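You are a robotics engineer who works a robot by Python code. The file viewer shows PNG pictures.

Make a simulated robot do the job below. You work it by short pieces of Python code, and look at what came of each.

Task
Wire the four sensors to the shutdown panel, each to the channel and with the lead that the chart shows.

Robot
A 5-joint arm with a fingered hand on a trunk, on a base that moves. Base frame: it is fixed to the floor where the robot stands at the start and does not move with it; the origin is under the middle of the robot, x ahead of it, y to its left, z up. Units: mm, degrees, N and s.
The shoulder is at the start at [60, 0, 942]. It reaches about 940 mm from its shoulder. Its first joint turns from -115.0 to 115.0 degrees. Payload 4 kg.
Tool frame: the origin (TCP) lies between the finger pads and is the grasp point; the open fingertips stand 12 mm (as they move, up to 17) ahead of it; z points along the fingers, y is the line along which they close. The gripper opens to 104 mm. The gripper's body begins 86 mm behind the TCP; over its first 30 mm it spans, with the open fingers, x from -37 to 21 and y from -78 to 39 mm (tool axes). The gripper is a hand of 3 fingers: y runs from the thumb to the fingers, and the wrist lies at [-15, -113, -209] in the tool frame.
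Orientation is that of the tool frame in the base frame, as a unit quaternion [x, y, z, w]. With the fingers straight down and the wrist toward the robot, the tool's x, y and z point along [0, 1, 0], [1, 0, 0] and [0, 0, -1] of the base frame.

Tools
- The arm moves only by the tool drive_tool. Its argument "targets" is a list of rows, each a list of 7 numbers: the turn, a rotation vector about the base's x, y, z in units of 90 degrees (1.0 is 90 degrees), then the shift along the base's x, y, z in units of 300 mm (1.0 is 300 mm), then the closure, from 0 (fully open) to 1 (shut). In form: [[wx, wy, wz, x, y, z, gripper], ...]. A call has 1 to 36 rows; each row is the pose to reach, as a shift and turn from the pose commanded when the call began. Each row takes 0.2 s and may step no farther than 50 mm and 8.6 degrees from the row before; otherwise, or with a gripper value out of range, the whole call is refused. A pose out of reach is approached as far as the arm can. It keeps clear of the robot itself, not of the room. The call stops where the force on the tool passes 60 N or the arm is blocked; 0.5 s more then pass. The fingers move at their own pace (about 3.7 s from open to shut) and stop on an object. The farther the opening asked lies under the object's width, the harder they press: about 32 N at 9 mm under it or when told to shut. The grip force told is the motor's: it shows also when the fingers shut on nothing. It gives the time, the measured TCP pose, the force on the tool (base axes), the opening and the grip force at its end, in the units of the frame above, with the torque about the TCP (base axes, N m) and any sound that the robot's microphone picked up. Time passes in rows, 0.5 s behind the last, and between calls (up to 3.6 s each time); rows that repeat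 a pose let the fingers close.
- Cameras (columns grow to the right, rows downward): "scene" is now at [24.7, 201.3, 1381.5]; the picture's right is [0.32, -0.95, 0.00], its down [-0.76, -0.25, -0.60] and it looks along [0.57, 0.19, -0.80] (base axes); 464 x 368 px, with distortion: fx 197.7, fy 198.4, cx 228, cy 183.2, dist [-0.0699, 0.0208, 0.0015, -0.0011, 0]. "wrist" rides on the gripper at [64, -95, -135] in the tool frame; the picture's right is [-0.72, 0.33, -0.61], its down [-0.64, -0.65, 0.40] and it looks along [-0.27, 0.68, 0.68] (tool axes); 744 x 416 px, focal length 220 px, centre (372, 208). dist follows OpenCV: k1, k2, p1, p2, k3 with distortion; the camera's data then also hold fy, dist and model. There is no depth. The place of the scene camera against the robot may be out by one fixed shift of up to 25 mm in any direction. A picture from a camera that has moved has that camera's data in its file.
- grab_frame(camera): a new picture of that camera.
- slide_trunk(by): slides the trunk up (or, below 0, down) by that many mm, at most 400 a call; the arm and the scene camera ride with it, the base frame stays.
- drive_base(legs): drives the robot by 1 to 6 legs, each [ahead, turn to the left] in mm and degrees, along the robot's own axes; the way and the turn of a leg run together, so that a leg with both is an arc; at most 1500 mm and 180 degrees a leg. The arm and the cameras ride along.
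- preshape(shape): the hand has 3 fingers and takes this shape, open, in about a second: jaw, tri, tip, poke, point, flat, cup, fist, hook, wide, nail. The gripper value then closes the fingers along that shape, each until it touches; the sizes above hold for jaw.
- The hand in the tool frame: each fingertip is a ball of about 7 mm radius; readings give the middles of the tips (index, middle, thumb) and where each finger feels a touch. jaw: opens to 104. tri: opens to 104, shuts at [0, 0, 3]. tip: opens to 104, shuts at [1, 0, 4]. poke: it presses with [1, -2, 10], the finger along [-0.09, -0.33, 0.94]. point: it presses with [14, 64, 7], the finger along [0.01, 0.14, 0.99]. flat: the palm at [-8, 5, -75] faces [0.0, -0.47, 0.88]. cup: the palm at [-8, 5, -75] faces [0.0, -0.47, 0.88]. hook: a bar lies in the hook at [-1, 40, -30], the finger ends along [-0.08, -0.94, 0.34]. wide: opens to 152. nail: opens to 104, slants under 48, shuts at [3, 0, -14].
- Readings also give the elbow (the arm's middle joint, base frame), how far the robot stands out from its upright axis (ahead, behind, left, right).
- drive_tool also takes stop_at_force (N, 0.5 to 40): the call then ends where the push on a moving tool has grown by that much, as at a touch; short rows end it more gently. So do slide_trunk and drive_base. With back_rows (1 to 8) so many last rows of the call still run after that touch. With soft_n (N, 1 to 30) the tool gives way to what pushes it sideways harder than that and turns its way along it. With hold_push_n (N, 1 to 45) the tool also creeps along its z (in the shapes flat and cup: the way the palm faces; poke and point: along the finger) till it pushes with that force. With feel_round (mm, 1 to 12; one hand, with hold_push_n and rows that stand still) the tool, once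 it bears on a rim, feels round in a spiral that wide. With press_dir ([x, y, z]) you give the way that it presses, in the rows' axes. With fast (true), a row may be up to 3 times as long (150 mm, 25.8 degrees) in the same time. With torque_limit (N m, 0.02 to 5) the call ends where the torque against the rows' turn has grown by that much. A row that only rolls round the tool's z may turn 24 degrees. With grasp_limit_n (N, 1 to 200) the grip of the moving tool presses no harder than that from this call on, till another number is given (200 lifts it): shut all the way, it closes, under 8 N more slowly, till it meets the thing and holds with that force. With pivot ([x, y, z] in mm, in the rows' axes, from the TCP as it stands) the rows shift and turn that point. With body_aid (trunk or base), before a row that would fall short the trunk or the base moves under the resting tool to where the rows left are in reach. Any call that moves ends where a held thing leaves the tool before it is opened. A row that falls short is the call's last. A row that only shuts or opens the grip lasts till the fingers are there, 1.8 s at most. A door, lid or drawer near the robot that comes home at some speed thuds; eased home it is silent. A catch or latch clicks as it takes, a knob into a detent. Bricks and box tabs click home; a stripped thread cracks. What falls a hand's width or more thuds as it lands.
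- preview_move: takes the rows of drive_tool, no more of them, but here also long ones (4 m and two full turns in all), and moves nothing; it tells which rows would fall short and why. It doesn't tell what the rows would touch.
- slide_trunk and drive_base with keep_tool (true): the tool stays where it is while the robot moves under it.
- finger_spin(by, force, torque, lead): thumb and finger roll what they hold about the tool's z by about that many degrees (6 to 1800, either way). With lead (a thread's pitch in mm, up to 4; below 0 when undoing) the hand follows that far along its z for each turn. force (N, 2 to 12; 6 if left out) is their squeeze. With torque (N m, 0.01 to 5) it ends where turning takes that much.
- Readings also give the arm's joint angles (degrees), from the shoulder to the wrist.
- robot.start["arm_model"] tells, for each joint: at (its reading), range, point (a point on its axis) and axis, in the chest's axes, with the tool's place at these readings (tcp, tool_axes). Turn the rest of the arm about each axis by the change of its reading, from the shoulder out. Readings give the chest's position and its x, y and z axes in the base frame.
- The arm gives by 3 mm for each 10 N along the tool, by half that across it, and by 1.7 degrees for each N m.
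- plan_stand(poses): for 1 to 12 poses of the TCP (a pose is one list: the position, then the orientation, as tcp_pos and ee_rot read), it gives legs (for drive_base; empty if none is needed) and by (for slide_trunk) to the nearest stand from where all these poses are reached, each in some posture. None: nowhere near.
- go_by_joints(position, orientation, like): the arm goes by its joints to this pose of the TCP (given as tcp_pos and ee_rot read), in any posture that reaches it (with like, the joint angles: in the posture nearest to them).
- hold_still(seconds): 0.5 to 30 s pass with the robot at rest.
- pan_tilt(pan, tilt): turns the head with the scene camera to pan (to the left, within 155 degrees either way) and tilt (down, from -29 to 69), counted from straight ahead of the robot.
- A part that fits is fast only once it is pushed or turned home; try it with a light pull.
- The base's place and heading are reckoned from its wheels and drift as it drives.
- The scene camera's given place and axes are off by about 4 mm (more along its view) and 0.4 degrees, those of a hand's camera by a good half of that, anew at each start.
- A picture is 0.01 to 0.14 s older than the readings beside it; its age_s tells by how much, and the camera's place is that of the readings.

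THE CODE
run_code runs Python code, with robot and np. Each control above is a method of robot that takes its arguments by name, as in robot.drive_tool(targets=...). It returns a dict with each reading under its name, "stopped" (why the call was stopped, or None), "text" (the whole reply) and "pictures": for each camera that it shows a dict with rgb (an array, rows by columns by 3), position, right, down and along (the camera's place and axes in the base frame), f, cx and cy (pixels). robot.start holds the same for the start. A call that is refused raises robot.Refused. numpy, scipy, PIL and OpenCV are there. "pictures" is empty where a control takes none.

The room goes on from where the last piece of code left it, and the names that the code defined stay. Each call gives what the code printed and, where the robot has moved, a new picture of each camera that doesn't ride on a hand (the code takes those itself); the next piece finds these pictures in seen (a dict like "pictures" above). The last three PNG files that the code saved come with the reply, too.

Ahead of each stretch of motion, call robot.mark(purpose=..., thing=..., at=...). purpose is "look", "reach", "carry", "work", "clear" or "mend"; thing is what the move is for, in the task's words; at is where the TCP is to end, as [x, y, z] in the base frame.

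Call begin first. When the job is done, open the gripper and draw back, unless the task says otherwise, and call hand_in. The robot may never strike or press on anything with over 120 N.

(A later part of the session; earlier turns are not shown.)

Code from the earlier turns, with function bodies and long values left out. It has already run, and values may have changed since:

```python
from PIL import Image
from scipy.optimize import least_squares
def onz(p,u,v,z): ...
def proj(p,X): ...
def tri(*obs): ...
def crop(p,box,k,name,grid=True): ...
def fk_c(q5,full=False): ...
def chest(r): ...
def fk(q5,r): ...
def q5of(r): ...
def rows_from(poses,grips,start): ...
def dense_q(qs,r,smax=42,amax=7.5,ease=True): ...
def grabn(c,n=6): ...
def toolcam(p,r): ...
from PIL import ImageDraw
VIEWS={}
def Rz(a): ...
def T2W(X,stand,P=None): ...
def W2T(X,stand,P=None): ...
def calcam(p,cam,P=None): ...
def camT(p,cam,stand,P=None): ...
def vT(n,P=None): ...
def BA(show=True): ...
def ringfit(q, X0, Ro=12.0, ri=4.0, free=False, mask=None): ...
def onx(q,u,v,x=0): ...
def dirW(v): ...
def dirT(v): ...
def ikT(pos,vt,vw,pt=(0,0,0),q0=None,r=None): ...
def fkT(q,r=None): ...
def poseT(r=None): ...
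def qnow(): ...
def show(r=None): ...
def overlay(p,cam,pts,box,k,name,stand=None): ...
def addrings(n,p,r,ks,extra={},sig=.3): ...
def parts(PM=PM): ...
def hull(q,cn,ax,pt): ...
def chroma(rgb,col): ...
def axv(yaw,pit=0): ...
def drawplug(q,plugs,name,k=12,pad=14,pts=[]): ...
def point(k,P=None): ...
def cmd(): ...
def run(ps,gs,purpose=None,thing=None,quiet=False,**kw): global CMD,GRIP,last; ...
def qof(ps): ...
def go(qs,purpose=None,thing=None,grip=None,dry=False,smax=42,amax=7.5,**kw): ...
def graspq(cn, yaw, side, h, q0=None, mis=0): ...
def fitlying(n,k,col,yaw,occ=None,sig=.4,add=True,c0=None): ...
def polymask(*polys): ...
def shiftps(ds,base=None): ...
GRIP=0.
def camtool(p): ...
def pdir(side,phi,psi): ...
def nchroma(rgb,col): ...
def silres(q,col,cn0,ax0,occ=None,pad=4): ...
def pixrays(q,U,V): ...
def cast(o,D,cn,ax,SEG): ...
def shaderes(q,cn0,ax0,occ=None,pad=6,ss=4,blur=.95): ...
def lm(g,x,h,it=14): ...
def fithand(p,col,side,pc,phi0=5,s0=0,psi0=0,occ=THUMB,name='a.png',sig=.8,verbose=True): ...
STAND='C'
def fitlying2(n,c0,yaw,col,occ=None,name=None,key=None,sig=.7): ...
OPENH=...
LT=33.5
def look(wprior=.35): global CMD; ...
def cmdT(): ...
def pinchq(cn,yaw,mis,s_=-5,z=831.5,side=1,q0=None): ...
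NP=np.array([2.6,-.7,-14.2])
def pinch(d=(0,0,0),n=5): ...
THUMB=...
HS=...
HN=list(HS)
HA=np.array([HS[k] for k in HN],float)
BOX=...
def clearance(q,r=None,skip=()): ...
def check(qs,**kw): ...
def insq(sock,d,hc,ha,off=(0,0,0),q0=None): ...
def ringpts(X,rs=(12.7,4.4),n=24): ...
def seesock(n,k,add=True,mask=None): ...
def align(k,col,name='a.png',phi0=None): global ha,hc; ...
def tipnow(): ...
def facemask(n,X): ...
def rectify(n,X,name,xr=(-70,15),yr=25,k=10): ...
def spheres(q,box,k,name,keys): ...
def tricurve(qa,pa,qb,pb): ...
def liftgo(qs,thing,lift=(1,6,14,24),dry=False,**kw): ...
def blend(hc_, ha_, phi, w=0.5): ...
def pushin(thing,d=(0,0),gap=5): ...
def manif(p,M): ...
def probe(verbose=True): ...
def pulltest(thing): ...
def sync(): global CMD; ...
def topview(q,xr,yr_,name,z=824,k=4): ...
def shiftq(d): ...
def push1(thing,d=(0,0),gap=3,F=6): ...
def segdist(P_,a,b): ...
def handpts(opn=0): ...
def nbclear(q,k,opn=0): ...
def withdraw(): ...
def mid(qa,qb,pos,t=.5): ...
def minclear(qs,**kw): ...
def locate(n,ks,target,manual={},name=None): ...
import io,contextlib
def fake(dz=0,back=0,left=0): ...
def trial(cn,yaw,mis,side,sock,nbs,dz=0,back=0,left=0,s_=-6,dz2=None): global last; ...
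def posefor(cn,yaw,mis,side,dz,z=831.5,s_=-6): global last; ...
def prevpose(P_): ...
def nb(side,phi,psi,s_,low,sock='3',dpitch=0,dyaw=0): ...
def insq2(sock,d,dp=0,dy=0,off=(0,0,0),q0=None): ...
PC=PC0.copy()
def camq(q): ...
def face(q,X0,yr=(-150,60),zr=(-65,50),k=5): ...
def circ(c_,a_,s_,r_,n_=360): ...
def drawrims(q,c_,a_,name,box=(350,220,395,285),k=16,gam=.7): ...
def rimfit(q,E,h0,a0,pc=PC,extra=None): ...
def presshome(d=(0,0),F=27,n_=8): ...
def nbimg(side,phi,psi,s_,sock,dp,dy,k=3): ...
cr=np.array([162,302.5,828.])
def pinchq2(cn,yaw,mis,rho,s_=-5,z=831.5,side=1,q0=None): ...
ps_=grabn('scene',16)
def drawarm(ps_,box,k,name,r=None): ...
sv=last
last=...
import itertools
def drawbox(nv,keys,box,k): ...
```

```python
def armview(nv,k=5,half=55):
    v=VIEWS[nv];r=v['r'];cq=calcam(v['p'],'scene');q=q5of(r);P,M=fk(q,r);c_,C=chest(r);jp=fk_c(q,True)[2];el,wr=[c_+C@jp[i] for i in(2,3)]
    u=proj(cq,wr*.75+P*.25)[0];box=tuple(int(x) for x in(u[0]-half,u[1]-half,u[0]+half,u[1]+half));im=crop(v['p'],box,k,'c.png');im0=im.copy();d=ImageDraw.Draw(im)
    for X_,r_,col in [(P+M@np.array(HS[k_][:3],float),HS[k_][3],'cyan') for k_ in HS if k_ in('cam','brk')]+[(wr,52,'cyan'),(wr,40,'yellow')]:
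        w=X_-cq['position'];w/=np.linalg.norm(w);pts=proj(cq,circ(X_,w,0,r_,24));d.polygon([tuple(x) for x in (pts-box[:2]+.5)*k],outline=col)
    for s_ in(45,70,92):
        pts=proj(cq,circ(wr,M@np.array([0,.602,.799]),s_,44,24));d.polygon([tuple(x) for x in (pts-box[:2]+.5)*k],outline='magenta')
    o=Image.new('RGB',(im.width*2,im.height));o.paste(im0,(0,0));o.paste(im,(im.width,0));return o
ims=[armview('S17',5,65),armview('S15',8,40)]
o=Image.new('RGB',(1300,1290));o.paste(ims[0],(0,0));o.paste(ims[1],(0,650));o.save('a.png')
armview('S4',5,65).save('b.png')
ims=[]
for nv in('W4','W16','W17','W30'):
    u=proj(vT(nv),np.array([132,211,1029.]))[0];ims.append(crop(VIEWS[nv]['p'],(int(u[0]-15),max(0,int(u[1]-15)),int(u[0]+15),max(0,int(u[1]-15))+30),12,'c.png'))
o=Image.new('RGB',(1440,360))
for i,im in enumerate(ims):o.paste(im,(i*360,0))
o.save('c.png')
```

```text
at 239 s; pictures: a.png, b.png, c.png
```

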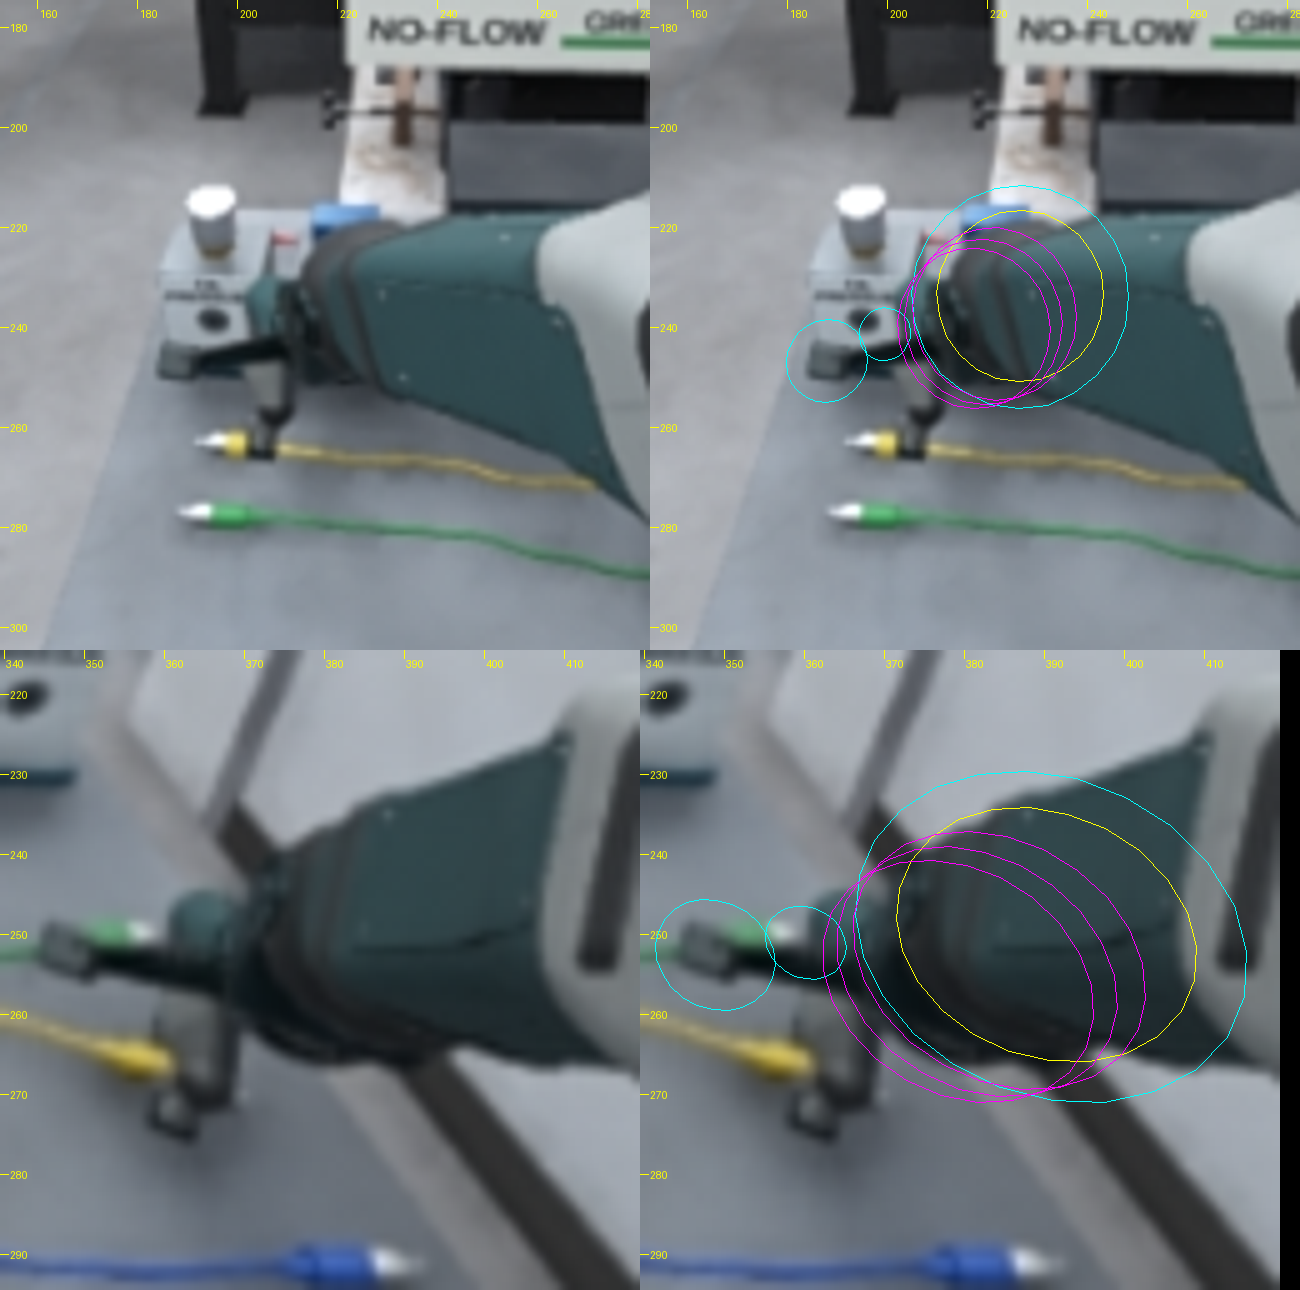

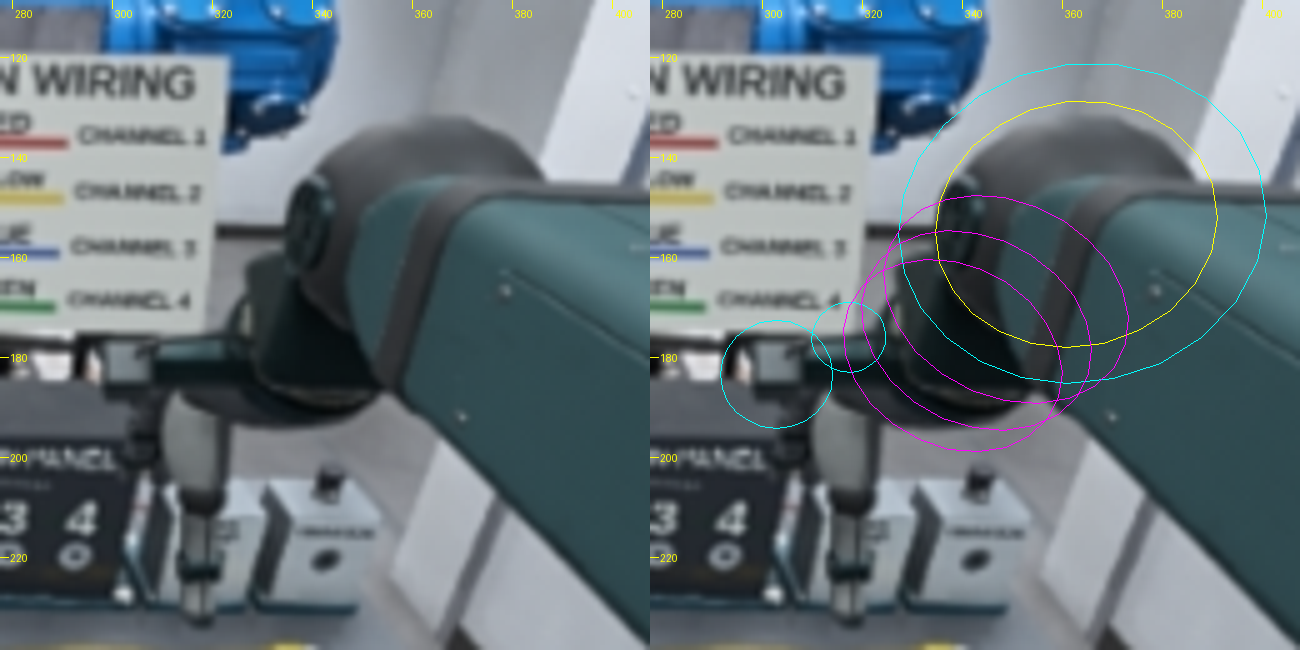

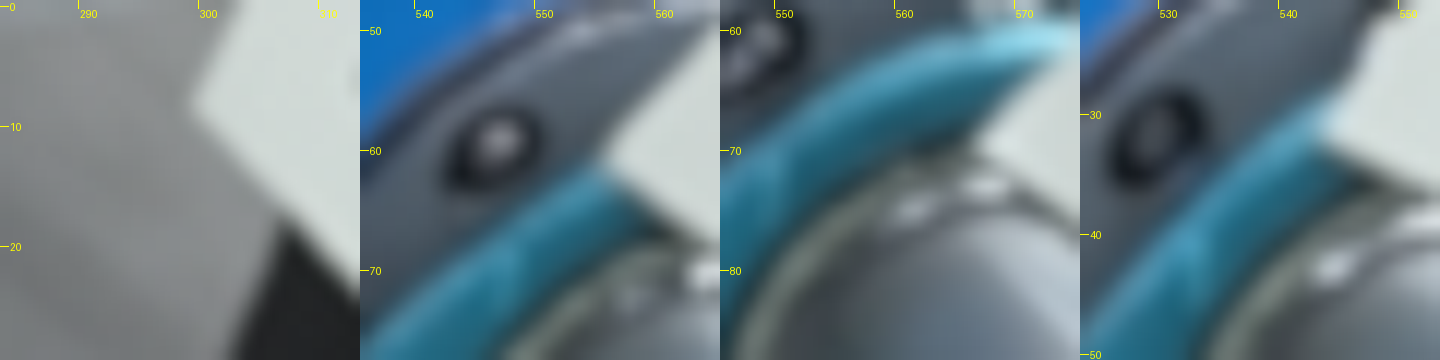

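```python
obs=[('W4',299,8.3),('W16',555.7,61),('W17',566.3,69.5),('W30',543,31.8)]
o=least_squares(lambda x:np.concatenate([proj(vT(a),x)[0]-[u,v] for a,u,v in obs]),[132,211,1029.]);print('chart corner',o.x,o.fun)
print('post',[np.round(onz(vT('W34'),*uv,820)) for uv in((219,59),(224,48),(212,56))],'cord',[np.round(onz(vT('W34'),*uv,822.6)) for uv in((240,52),(220,83),(201,122))],'plate',onz(vT('W34'),270,110,828))
print('right plug',onz(vT('W74'),332.5,323,828),onz(camT(ps_,'scene',STAND),265,151.3,822.6))
cr,yr=fitlying2('W23',cr,89,'r',None,None)
HA[HN.index('wrist'),3]=42;BOX['nfbox']=(18,46,180,233,920,960)
def clearance(q,r=None,skip=()):
    r=r or last;p,M=fkT(q,r);pts=HA[:,:3]@M.T+p;rad=HA[:,3]
    c,C=chest(r);jp=fk_c(q,True)[2];el,wr=[W2T(c+C@jp[i],STAND) for i in(2,3)];ts=np.linspace(.1,1,10)
    pts=np.r_[pts,[wr+(el-wr)*t for t in ts]];rad=np.r_[rad,44+14*ts];names=HN+['fore']*10
    best=[]
    for k,b in BOX.items():
        if k in skip: continue
        b=np.array(b).reshape(3,2);d=np.linalg.norm(np.maximum(0,np.maximum(b[:,0]-pts,pts-b[:,1])),axis=1)-rad;i=d.argmin();best.append((round(float(d[i]),1),k,names[i]))
    return sorted(best)[:3]
sv=last
try:
    last=fake(-150)
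    for mis,rho in((0,-3),(0,-5),(0,-7),(4,-5),(-3,-6)):
        q=pinchq2(cr,89,mis,rho,s_=-4,z=829);a_=fkT(q)[1].T@axv(89+mis);print(mis,rho,np.round(q),'phi',round(np.degrees(np.arctan2(a_[2],a_[0]))),clearance(q,skip=('table',)))
        qi=ikT(point('VIB')+[12,0,0],a_,[1,0,0],pt=PC+(4+LT)*a_,q0=[28,40,90,40,100]);print('    VIB',np.round(qi),clearance(qi))
finally:last=sv
```

```text
chart corner [ 126.36  210.82 1033.62] [ 0.07 -0.51 -0.92 -0.03  0.32 -0.11  0.47  0.43]
post [array([173., 127., 820.]), array([173., 115., 820.]), array([180., 128., 820.])] cord [array([155., 112., 823.]), array([159., 148., 823.]), array([159., 191., 823.])] plate [ 99.73 148.49 828.  ]
right plug [ 154.98 -272.81  828.  ] [ 145.19 -220.58  822.6 ]
W23 r sil [162.02 301.61  88.77] shade [161.91 301.42  88.32] 430
0 -3 [-24.  74.  45.  24.  30.] phi 18 [(0.9, 'nfbox', 'wr0_9'), (3.6, 'cyl', 'cam'), (10.7, 'sNF', 'wr1_8')]
    VIB [29. 42. 93. 29. 69.] [(18.7, 'sVIB', 'itip'), (34.4, 'sGT', 'tip_'), (43.7, 'table', 'idip')]
0 -5 [-24.  75.  41.  29.  29.] phi 17 [(6.8, 'nfbox', 'wr0_8'), (9.2, 'cyl', 'cam'), (15.9, 'sNF', 'wr2_9')]
    VIB [29. 42. 92. 30. 69.] [(18.7, 'sVIB', 'itip'), (34.4, 'sGT', 'tip_'), (43.5, 'table', 'idip')]
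0 -7 [-24.  77.  35.  34.  29.] phi 16 [(11.9, 'chart0', 'wrist'), (12.9, 'nfbox', 'wr0_8'), (15.0, 'cyl', 'cam')]
    VIB [29. 43. 91. 31. 68.] [(18.7, 'sVIB', 'itip'), (34.5, 'sGT', 'tip_'), (43.4, 'table', 'idip')]
4 -5 [-24.  77.  37.  32.  24.] phi 14 [(7.0, 'cyl', 'cam'), (11.6, 'nfbox', 'wr0_9'), (13.9, 'chart0', 'wrist')]
    VIB [29. 43. 89. 35. 67.] [(18.4, 'sVIB', 'ipip'), (34.6, 'sGT', 'tip_'), (43.0, 'table', 'idip')]
-3 -6 [-24.  75.  41.  28.  33.] phi 19 [(4.8, 'nfbox', 'wr0_8'), (13.3, 'cyl', 'cam'), (14.6, 'sNF', 'wr1_8')]
    VIB [29. 41. 94. 27. 70.] [(18.6, 'sVIB', 'itip'), (34.4, 'sGT', 'tip_'), (43.8, 'table', 'idip')]
at 239 s; pictures: none, as the robot has not moved
```

```python
BOX['chart0']=(124,145,-212,212,1031,1067)
cr=np.array([162,302,827.9]);yr=88.7;RHO=-6.5
sv=last
try:
    last=fake(-150);qh=pinchq2(cr+[-3,4,0],yr,0,RHO,s_=-4,z=880)
    for z in(1030,980,930,880,860,845,829):
        q=pinchq2(cr+(z-829)/51*np.array([-3,4,0])*(z<=880)+(z>880)*np.array([-3,4,0]),yr,0,RHO,s_=-4,z=z);print(z,np.round(q),clearance(q,skip=('table',)),np.round(proj(camq(q),cr)))
finally:last=sv
qu=withdraw();print(qu,qh)
qa=mid(qu,qh,[-95,-120,975],.17);qb=mid(qu,qh,[-105,120,1020],.55);qc=mid(qu,qh,[-25,285,1035],.85)
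check([qu,qa,qb,qc,qh],smax=45)
```

```text
1030 [-25.  64.  30.  53.  30.] [(6.4, 'chart2', 'wr2_5'), (11.8, 'chart3', 'wr2_4'), (25.6, 'chart1', 'palm20')] [[326. 291.]]
980 [-25.  64.  37.  45.  30.] [(-0.4, 'chart1', 'wr2_5'), (7.6, 'chart2', 'wr2_4'), (14.2, 'chart0', 'wr2_6')] [[332. 283.]]
930 [-25.  67.  40.  39.  30.] [(-2.0, 'chart0', 'wr2_5'), (3.8, 'chart1', 'wr1_4'), (20.7, 'chart2', 'wr0_4')] [[341. 274.]]
880 [-25.  71.  40.  35.  30.] [(3.0, 'chart0', 'wr0_4'), (18.7, 'chart1', 'wr0_4'), (35.7, 'nfbox', 'wr2_8')] [[353. 261.]]
860 [-25.  73.  39.  34.  30.] [(2.5, 'chart0', 'wr0_4'), (25.2, 'nfbox', 'wr1_8'), (26.4, 'chart1', 'wrist')] [[358. 254.]]
845 [-24.  75.  38.  33.  30.] [(11.9, 'chart0', 'wr0_4'), (19.3, 'nfbox', 'wr0_8'), (19.4, 'cyl', 'cam')] [[361. 249.]]
829 [-24.  77.  37.  32.  30.] [(10.9, 'nfbox', 'wr0_8'), (13.8, 'cyl', 'cam'), (16.1, 'chart0', 'wrist')] [[366. 242.]]
edges [-2.78125, 2.96875] centre 0.09375 cmd-measured (T) [array([-1.05, -0.88,  0.22]), array([-1.06, -0.19,  0.84]), array([-0.63, -0.01, -0.33])]
[  11.76   50.14  116.8   -18.82 -137.43] [-24.66  70.77  40.35  34.87  30.25]
[  12.   53.  113.  -18. -138.] [ -44. -194.  895.] [(35.7, 'sGT', 'ttip'), (39.9, 'table', 'ipip')]
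[  11.   46.  121.  -19. -134.] [ -68. -172.  924.] [(60.8, 'sGT', 'itip'), (64.6, 'panel', 'mpip')]
[   9.   41.  125.  -18. -126.] [ -84. -153.  948.] [(76.5, 'panel', 'mpip'), (79.4, 'sGT', 'itip')]
[   7.   37.  128.  -17. -117.] [ -93. -137.  964.] [(81.5, 'panel', 'mpip'), (95.8, 'sGT', 'itip')]
[   5.   35.  129.  -17. -109.] [ -95. -119.  975.] [(79.5, 'panel', 'mpip'), (107.9, 'sGT', 'itip')]
[  3.  33. 129. -15. -99.] [-92. -96. 982.] [(73.1, 'panel', 'mpip'), (120.6, 'sGT', 'itip')]
[ -0.  32. 129. -13. -90.] [-91. -69. 988.] [(68.4, 'panel', 'mpip'), (139.0, 'sGT', 'ttip')]
[ -4.  31. 128. -11. -80.] [-91. -39. 993.] [(65.7, 'panel', 'mpip'), (156.7, 'table', 'idip')]
[ -7.  30. 127.  -8. -70.] [-94.  -8. 997.] [(65.4, 'panel', 'mpip'), (157.9, 'sNF', 'ipip')]
[-10.  29. 126.  -6. -60.] [ -97.   25. 1002.] [(66.8, 'panel', 'mpip'), (140.8, 'sNF', 'ipip')]
[-14.  29. 125.  -3. -51.] [-101.   56. 1007.] [(69.3, 'panel', 'mpip'), (129.7, 'sNF', 'ipip')]
[-17.  28. 124.  -1. -41.] [-104.   87. 1012.] [(71.9, 'panel', 'mpip'), (119.0, 'nfbox', 'ipip')]
[-19.  28. 123.   1. -31.] [-105.  115. 1018.] [(73.6, 'panel', 'mpip'), (113.4, 'nfbox', 'ipip')]
[-22.  28. 121.   2. -22.] [-103.  141. 1023.] [(76.3, 'panel', 'mpip'), (110.3, 'nfbox', 'ipip')]
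[-24.  29. 119.   2. -13.] [ -97.  168. 1026.] [(81.8, 'panel', 'mpip'), (106.0, 'nfbox', 'idip')]
[-26.  31. 116.   3.  -5.] [ -88.  198. 1028.] [(91.6, 'panel', 'mpip'), (99.5, 'nfbox', 'idip')]
[-28.  33. 111.   3.   4.] [ -75.  228. 1030.] [(88.5, 'cyl', 'ipip'), (91.0, 'nfbox', 'idip')]
[-29.  37. 106.   4.  12.] [ -55.  259. 1031.] [(67.7, 'cyl', 'idip'), (87.2, 'nfbox', 'idip')]
[-30.  41.  99.   6.  19.] [ -23.  287. 1035.] [(56.4, 'cyl', 'itip'), (90.3, 'nfbox', 'itip')]
[-30.  46.  89.   9.  23.] [  16.  304. 1037.] [(53.4, 'cyl', 'itip'), (81.8, 'chart1', 'palm00')]
[-29.  52.  77.  15.  26.] [  58.  316. 1036.] [(55.1, 'cyl', 'ttip'), (58.7, 'chart1', 'palm00')]
[-28.  59.  64.  22.  29.] [ 101.  319. 1034.] [(46.4, 'chart1', 'palm10'), (48.7, 'chart2', 'palm00')]
[-26.  67.  47.  31.  30.] [ 144.  311. 1031.] [(22.4, 'chart2', 'wr2_4'), (27.3, 'chart3', 'wr2_4')]
[-25.  71.  40.  35.  30.] [ 159.  303. 1029.] [(6.4, 'chart2', 'wr2_5'), (11.8, 'chart3', 'wr2_4')]
at 239 s; pictures: scene
```

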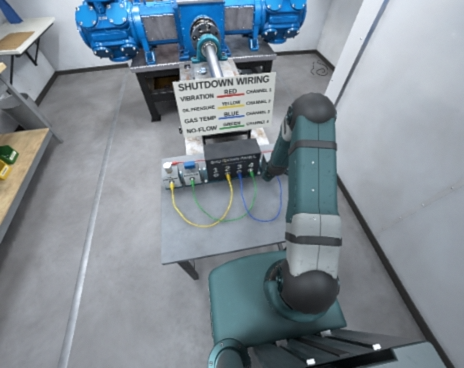

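```python
APP=[(885,-8,28),(862,-3,16),(846,-1,5),(832,0,0)]
sv=last
try:
    last=fake(-150);qh=pinchq2(cr+[-10,30,0],yr,0,RHO,s_=-4,z=895)
    for z,dx,dy in APP:
        q=pinchq2(cr+[dx,dy,0],yr,0,RHO,s_=-4,z=z);print(z,np.round(q),clearance(q,skip=('table',)),np.round(proj(camq(q),cr)))
finally:last=sv
cl=[clearance(qh,r=fake(-dz))[0] for dz in range(0,151,15)];print(cl)
qa=mid(qu,qh,[-95,-120,975],.17);qb=mid(qu,qh,[-92,120,1018],.55);qc=mid(qu,qh,[-25,285,1040],.85)
if minclear([qu,qa,qb,qc,qh],smax=45)>18 and min(cl)[0]>18:
    ps=[fk(x,last) for x in dense_q([qof(cmd()),qu,qa,qb,qc,qh],last,45)]
    pv=robot.preview_move(targets=rows_from(ps,[GRIP]*len(ps),cmd()));print(pv['text'][:100])
    if 'would fall short' not in pv:
        run(ps,GRIP,'reach','red lead, left plug')
        n,p=look();crop(p,(0,0,744,416),2,'b.png');ps_=grabn('scene',8);crop(ps_,(100,50,340,260),5,'a.png')
```

```text
885 [-26.  72.  38.  36.  32.] [(20.8, 'chart0', 'wr1_5'), (26.6, 'cyl', 'wr2_9'), (30.7, 'chart1', 'wr0_4')] [[377. 270.]]
862 [-25.  74.  37.  35.  31.] [(11.2, 'chart0', 'wr0_4'), (26.1, 'cyl', 'wr1_10'), (27.4, 'nfbox', 'wr1_8')] [[371. 261.]]
846 [-25.  75.  38.  33.  30.] [(12.4, 'chart0', 'wr0_4'), (19.8, 'nfbox', 'wr0_8'), (20.6, 'cyl', 'cam')] [[365. 251.]]
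832 [-24.  76.  37.  33.  30.] [(12.1, 'nfbox', 'wr0_8'), (14.5, 'cyl', 'cam'), (15.8, 'chart0', 'wrist')] [[365. 243.]]
[(30.1, 'chart2', 'wr2_5'), (28.1, 'chart2', 'wr2_5'), (28.1, 'chart2', 'wr2_5'), (24.4, 'chart1', 'wr2_5'), (23.5, 'chart1', 'wr2_5'), (23.5, 'chart1', 'wr2_5'), (21.6, 'chart0', 'wr2_5'), (21.2, 'chart0', 'wr1_5'), (20.7, 'chart0', 'wr1_5'), (20.7, 'chart0', 'wr1_5'), (20.8, 'chart0', 'wr1_5')]
rows 23 min clearance (30.1, 'chart2', 'wr2_5') q range [ -30.03   29.46   39.32  -18.59 -138.06] [ 12.34  70.2  128.94  35.83  32.75]
every row is in reach
fingertips at the last pose, as now bent (base frame): [[1068.0, -104.0, 1042.
23 rows; err [-0.7  -1.13  1.09] [-0.13  0.1   0.16]
tcpT [ 150.33  328.81 1031.8 ] F_T [ 0.21 -0.47 -0.7 ] {'stopped': None, 'time': 244.0, 'wrist_torque': [-0.01, 0.02, 0.04], 'grip_width': 25.9, 'grip_force': 0.0, 'fingertips': [[3.1, 20.3, -13.4], [-8.3, -3.6, -47.7], [3.5, -20.6, -15.5]], 'joint angles': [-26.6, 69.5, 0.0, 40.4, 0.0, 35.6, 32.6]}
at 244 s; pictures: scene, b.png, a.png
```

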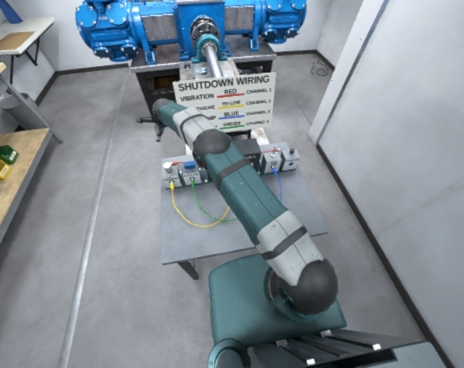

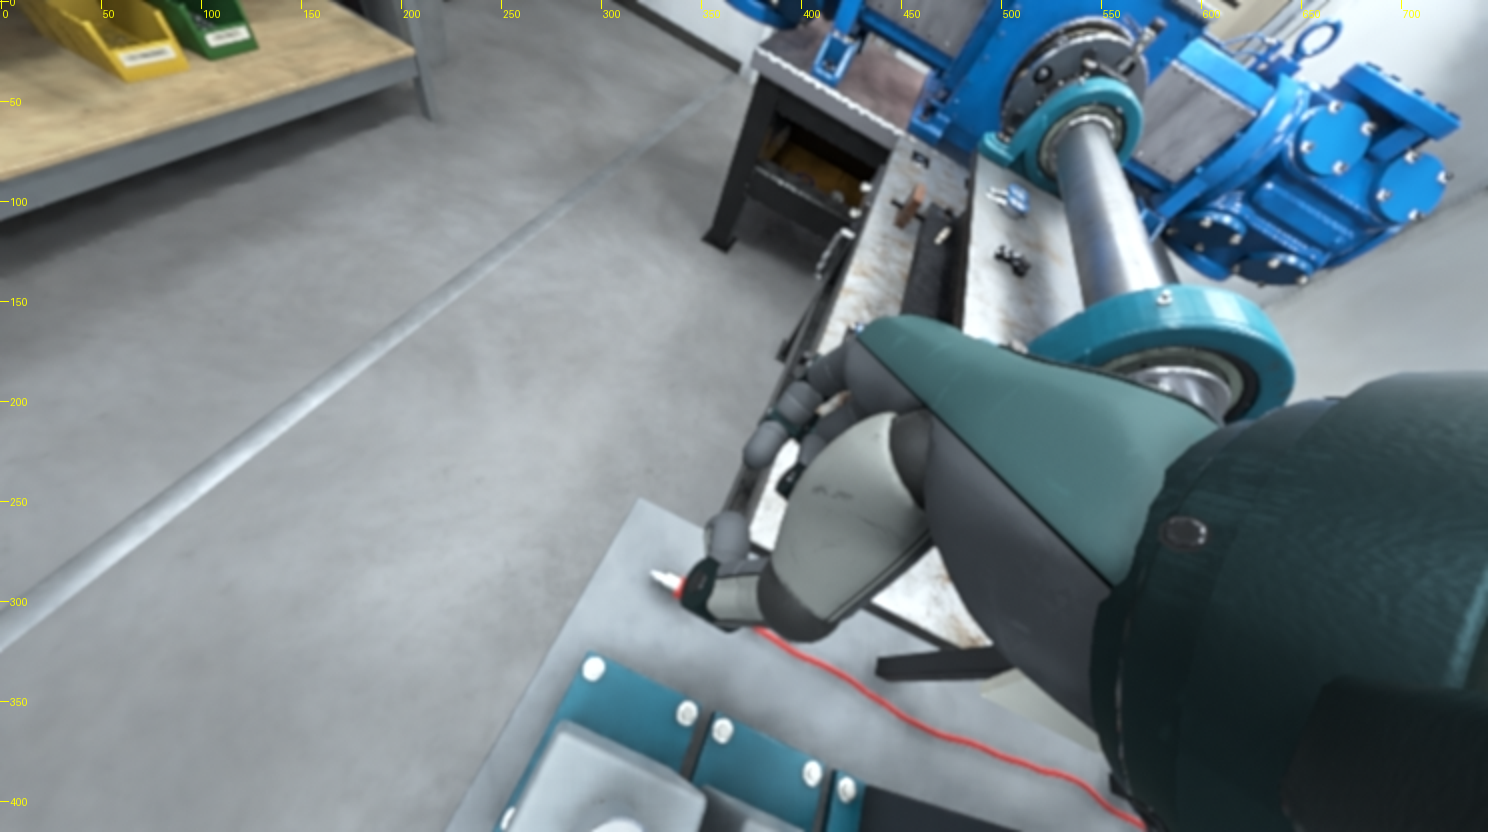

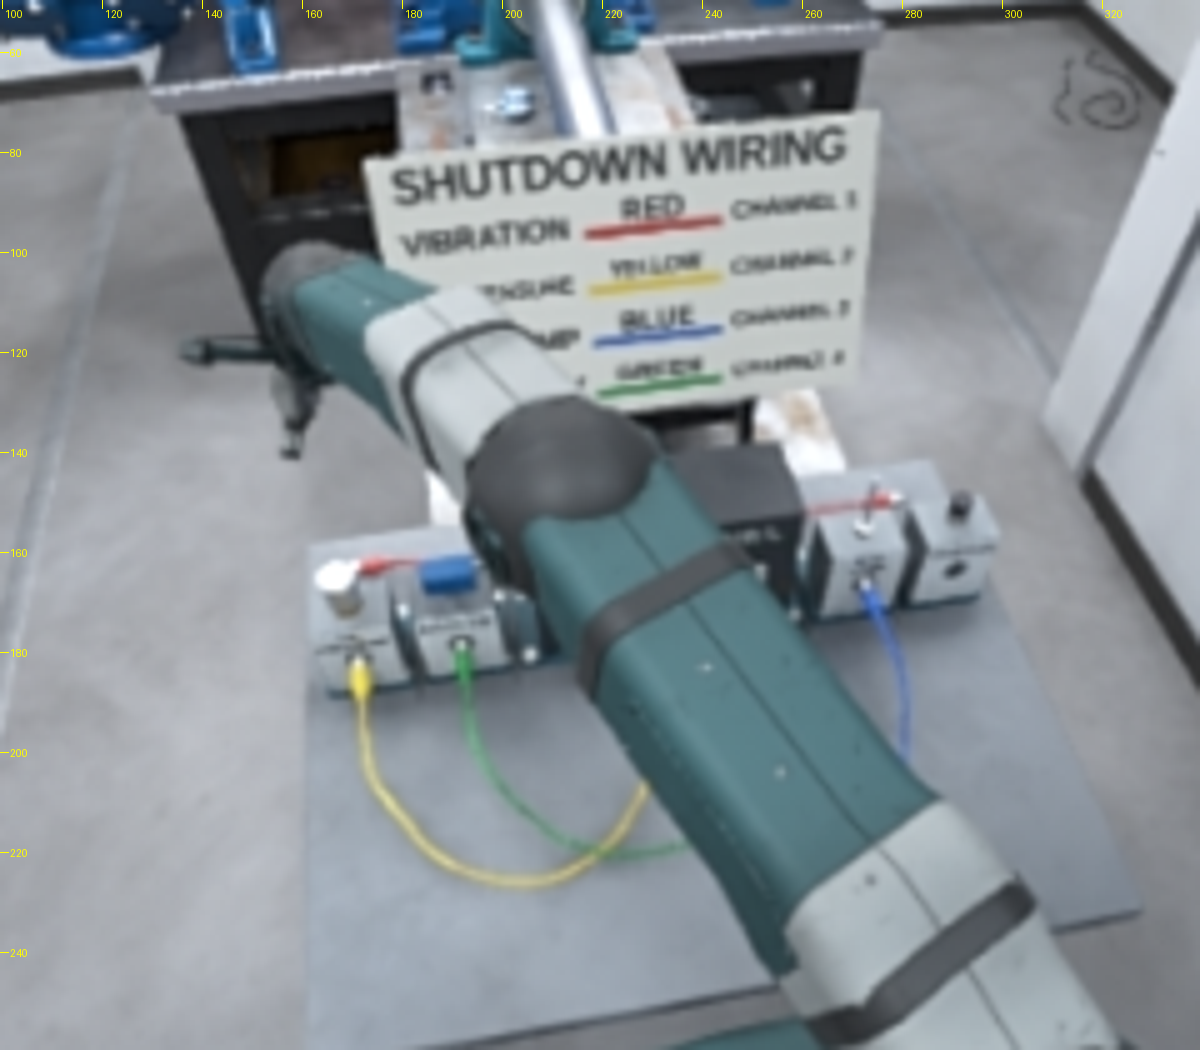

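```python
print('corner',proj(vT(n),np.array([126.4,210.8,1033.6])),tri(*[(vT(a),u,v) for a,u,v in obs+[(n,490.5,347)]]))
print('tip',onz(vT(n),326,286.5,828),'plate',onz(vT(n),295,326,830),onz(vT(n),357,356,830),'table corner',onz(vT(n),319.5,249,820))
cor=tri(*[(vT(a),u,v) for a,u,v in obs+[(n,490.5,347)]])[0]
if cor[1]<215:
    robot.mark(purpose='reach',thing='red lead, left plug',at=[round(float(x),1) for x in T2W([162,298,830],STAND)])
    last=robot.slide_trunk(by=-150);CMD=None;show();print(last['chest position'])
    n,p=look();crop(p,(0,0,744,416),2,'b.png');ps_=grabn('scene',8);crop(ps_,(110,70,260,200),8,'a.png')
```

```text
corner [[488.89 346.78]] (array([ 126.4 ,  210.56, 1033.72]), [0.8, 0.8, 0.5, 0.9, 0.8])
tip [163.74 333.27 828.  ] plate [ 98.18 347.44 830.  ] [ 97.96 250.08 830.  ] table corner [216.46 372.1  820.  ]
tcpT [150.42 327.91 882.7 ] F_T [-0.57  0.28 -0.4 ] {'stopped': None, 'time': 246.5, 'wrist_torque': [-0.01, 0.01, 0.02], 'grip_width': 25.9, 'grip_force': 0.1, 'fingertips': [[3.1, 20.3, -13.4], [-8.3, -3.6, -47.7], [3.5, -20.6, -15.5]], 'joint angles': [-26.5, 69.5, 0.0, 40.4, 0.0, 35.5, 32.5]}
[892.4, 744.4, 1089.9]
at 246 s; pictures: scene, b.png, a.png
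```

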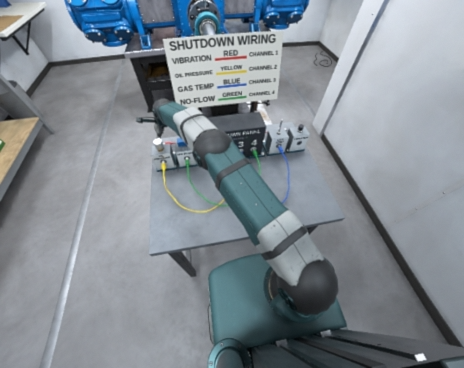

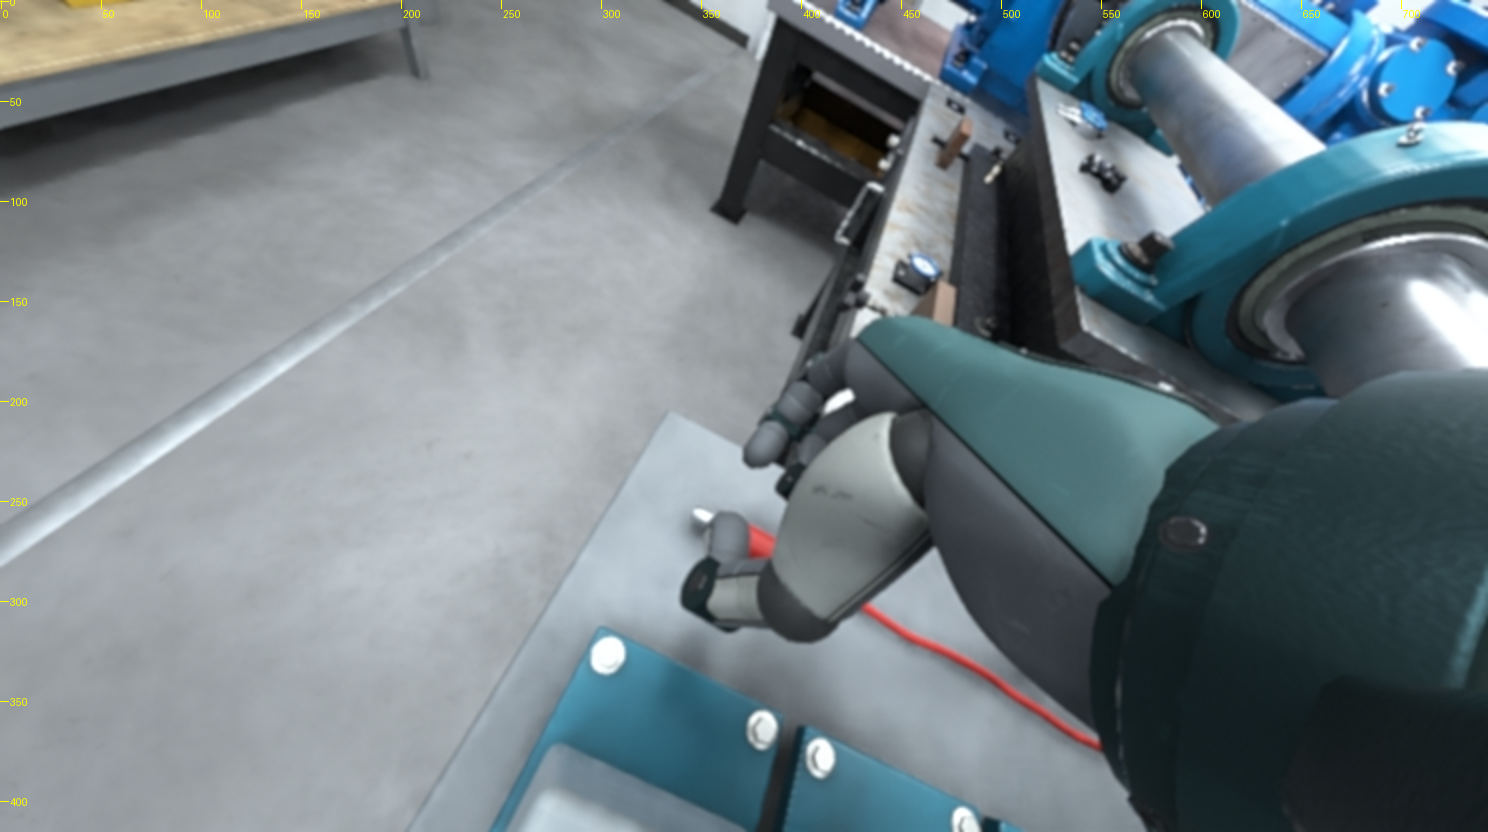

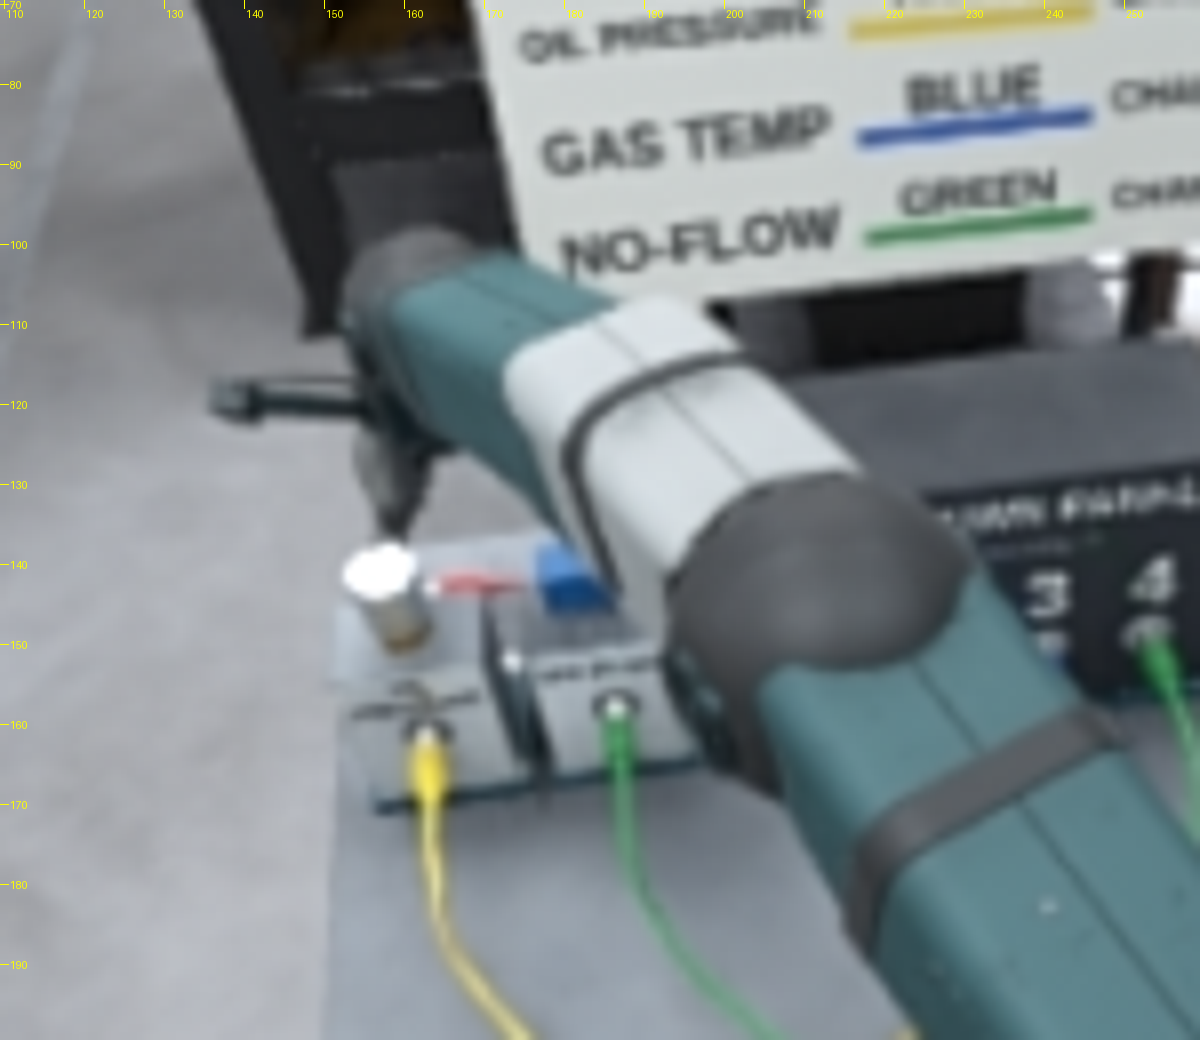

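```python
tp=onz(vT(n),347.8,257.5,828);print(tp)
cr=tp-33.5*axv(yr);cr=.5*cr+.5*np.array([162.5,301,827.9]);print(cr)
BOX['plates']=(0,100,150,350,820,838)
sync()
qs=[pinchq2(cr+[dx,dy,0],yr,0,RHO,s_=-4,z=z) for z,dx,dy in((880,-7,25),(862,-3,15),(846,0,4))]
minclear(qs,smax=14)
go(qs,'reach','red lead, left plug',smax=14,stop_at_force=5)
n,p=look();c,yaw=fitlying2(n,cr,yr,'r',OPENH,'a.png');crop(p,(150,150,600,416),3,'b.png');ps_=grabn('scene',8);crop(ps_,(120,80,240,190),9,'c.png')
```

```text
[162.25 331.49 828.  ]
[161.99 299.5  827.95]
edges [-2.84375, 2.84375] centre 0.0 cmd-measured (T) [array([-0.58,  0.28, -0.9 ]), array([-0.72, -0.56, -0.54]), array([ 0.34, -0.07, -1.13])]
rows 6 min clearance (8.1, 'chart0', 'wr0_4') q range [-26.33  70.27  37.8   33.36  29.98] [-24.45  74.91  39.87  35.3   32.38]
6 rows; err [ 0.8   0.95 -1.15] [-0.27 -0.01  0.1 ]
tcpT [161.81 301.96 830.5 ] F_T [-0.11 -0.43  0.3 ] {'stopped': None, 'time': 249.3, 'wrist_torque': [-0.01, 0.03, 0.03], 'grip_width': 25.9, 'grip_force': 0.0, 'fingertips': [[3.1, 20.3, -13.4], [-8.3, -3.6, -47.7], [3.5, -20.6, -15.5]], 'joint angles': [-24.5, 75.2, 0.0, 37.3, 0.0, 33.5, 29.9]}
W84 r sil [163.25 300.06  88.69] shade [163.02 300.69  88.33] 656
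at 249 s; pictures: scene, a.png, b.png, c.png
```

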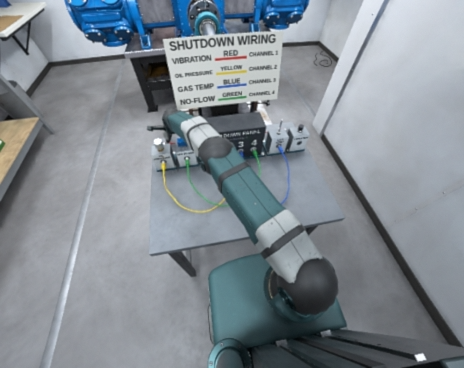

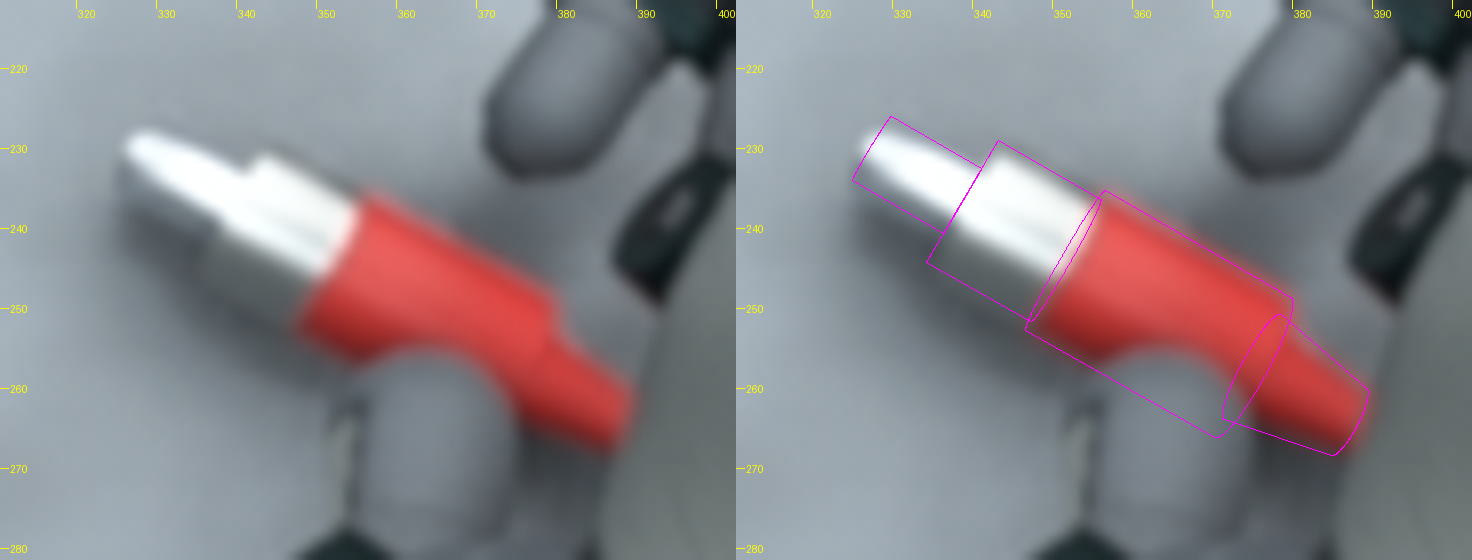

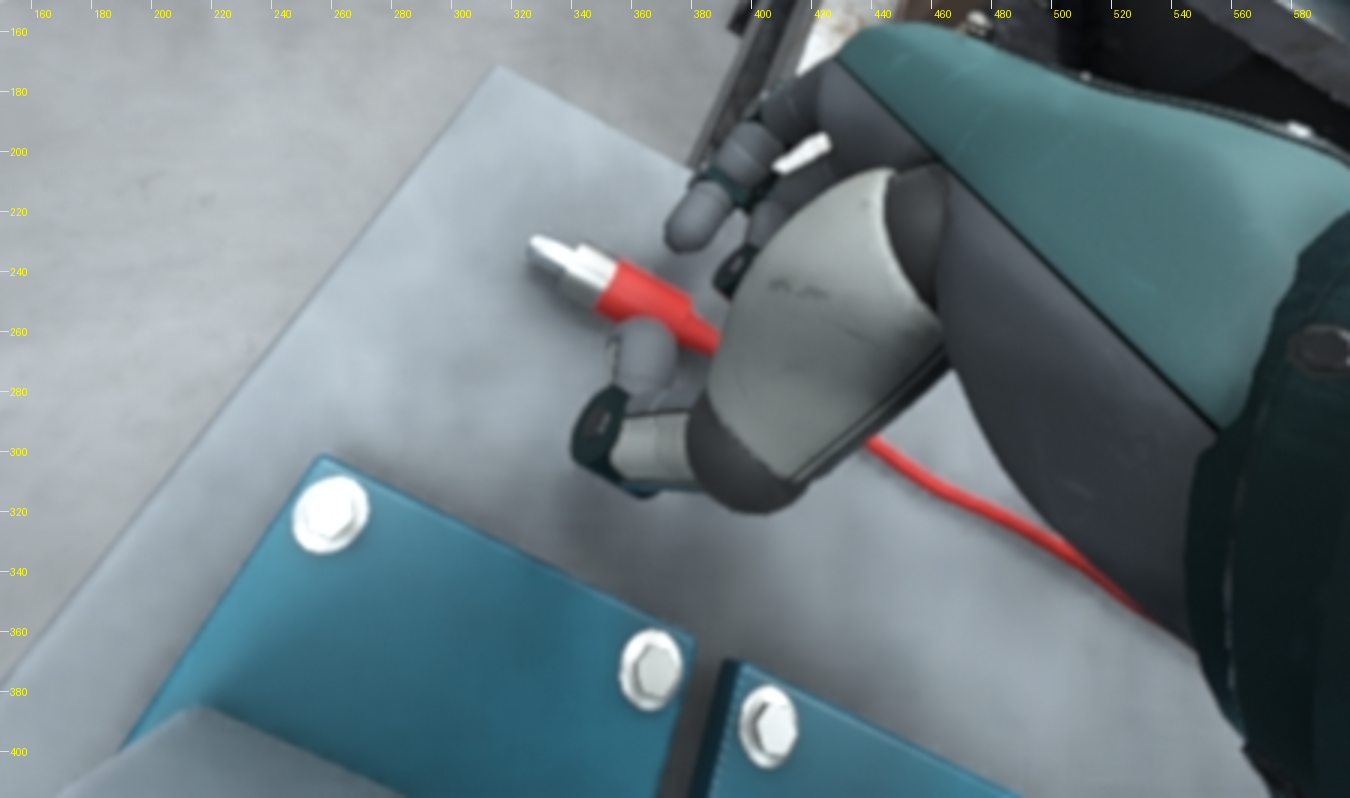

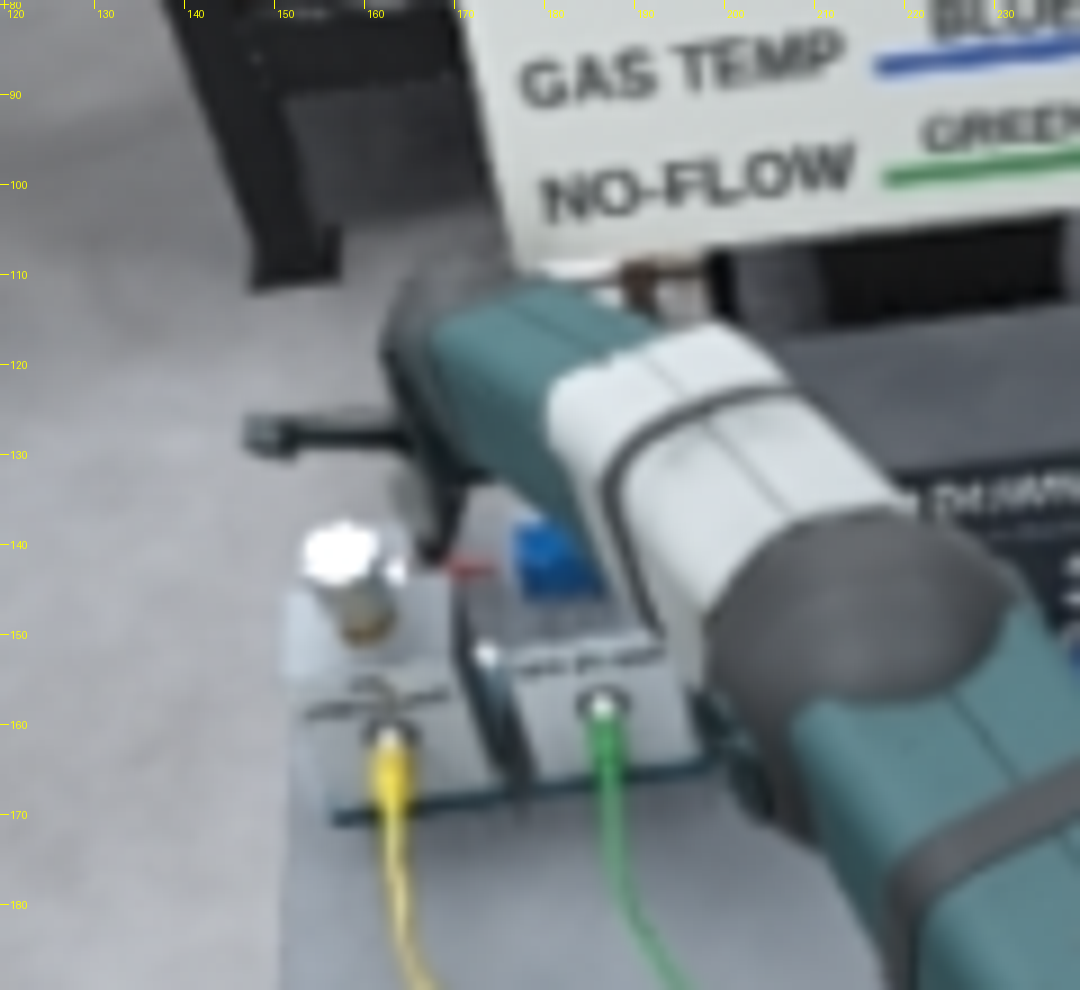

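```python
c=np.array([163.1,300.4,827.9]);yaw=88.5
qs=[pinchq2(c,yaw,0,-5.8,s_=-3,z=839),pinchq2(c,yaw,0,-5,s_=-4,z=833)]
minclear(qs,smax=8)
run([fk(x,last) for x in qs],[GRIP,.79],'reach','red lead, left plug',stop_at_force=5)
n,p=look();c2,yaw2=fitlying2(n,c,yaw,'r',OPENH,'c.png');P,M=cmdT();e=c2-4*axv(yaw)-(P+M@NP);print('nail point',P+M@NP,e)
if not last['stopped'] and np.linalg.norm(e[:2])<3.5:
    pinch((e[0],e[1],-1.5),n=4)
    n,p=look();hc,ha=fithand(p,'r',1,PC,17,-4,0,occ=THUMB,sig=1.5);crop(p,(270,150,520,350),5,'b.png');P,M=cmdT();print(P+M@hc,M@ha,P+M@NP)
```

```text
rows 2 min clearance (4.0, 'table', 'itip') q range [-24.27  74.74  39.06  28.79  30.01] [-24.2   74.97  40.89  31.28  30.05]
2 rows; err [0.83 0.32 2.05] [ 0.14  0.19 -0.25]
tcpT [163.31 298.4  820.7 ] F_T [ 0.17  0.14 -0.2 ] {'stopped': None, 'time': 250.3, 'wrist_torque': [0.03, -0.03, 0.0], 'grip_width': 21.4, 'grip_force': 0.1, 'fingertips': [[2.4, 16.2, -15.2], [-9.1, -4.4, -48.8], [1.8, -17.1, -16.8]], 'joint angles': [-24.3, 74.6, 0.0, 40.9, 0.0, 28.9, 30.2]}
W85 r sil [162.86 299.46  89.68] shade [162.53 299.93  88.79] 1195
nail point [163.13 296.42 834.37] [-0.7  -0.49 -6.5 ]
6 rows; err [ 1.46  0.58 -3.92] [-0.05 -0.21  0.1 ]
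tcpT [163.35 298.21 814.6 ] F_T [0.49 0.11 3.5 ] {'stopped': None, 'time': 252.7, 'mean force': [0.05, -0.46, 1.35], 'wrist_torque': [-0.04, 0.04, 0.04], 'grip_width': 12.0, 'grip_force': 4.8, 'fingertips': [[2.9, 12.6, -13.9], [-9.3, -3.1, -55.6], [3.1, -13.9, -15.2]], 'touch': [[1.3, 9.9, -12.4], None, [2.8, -7.8, -15.7]], 'joint angles': [-24.3, 75.2, 0.0, 40.9, 0.0, 28.2, 30.2]}
in hand: centre [  6.43  -1.51 -13.31] phi,psi [18.  -1.5] sd [0.12 0.19 0.24 0.59 0.45] pinch at s -3.3 tip [38.75 -2.4  -2.81] cost 485
[162.12 299.59 828.89] [ 0.    1.   -0.01] [162.79 295.65 828.55]
at 253 s; pictures: scene, c.png, a.png, b.png
```

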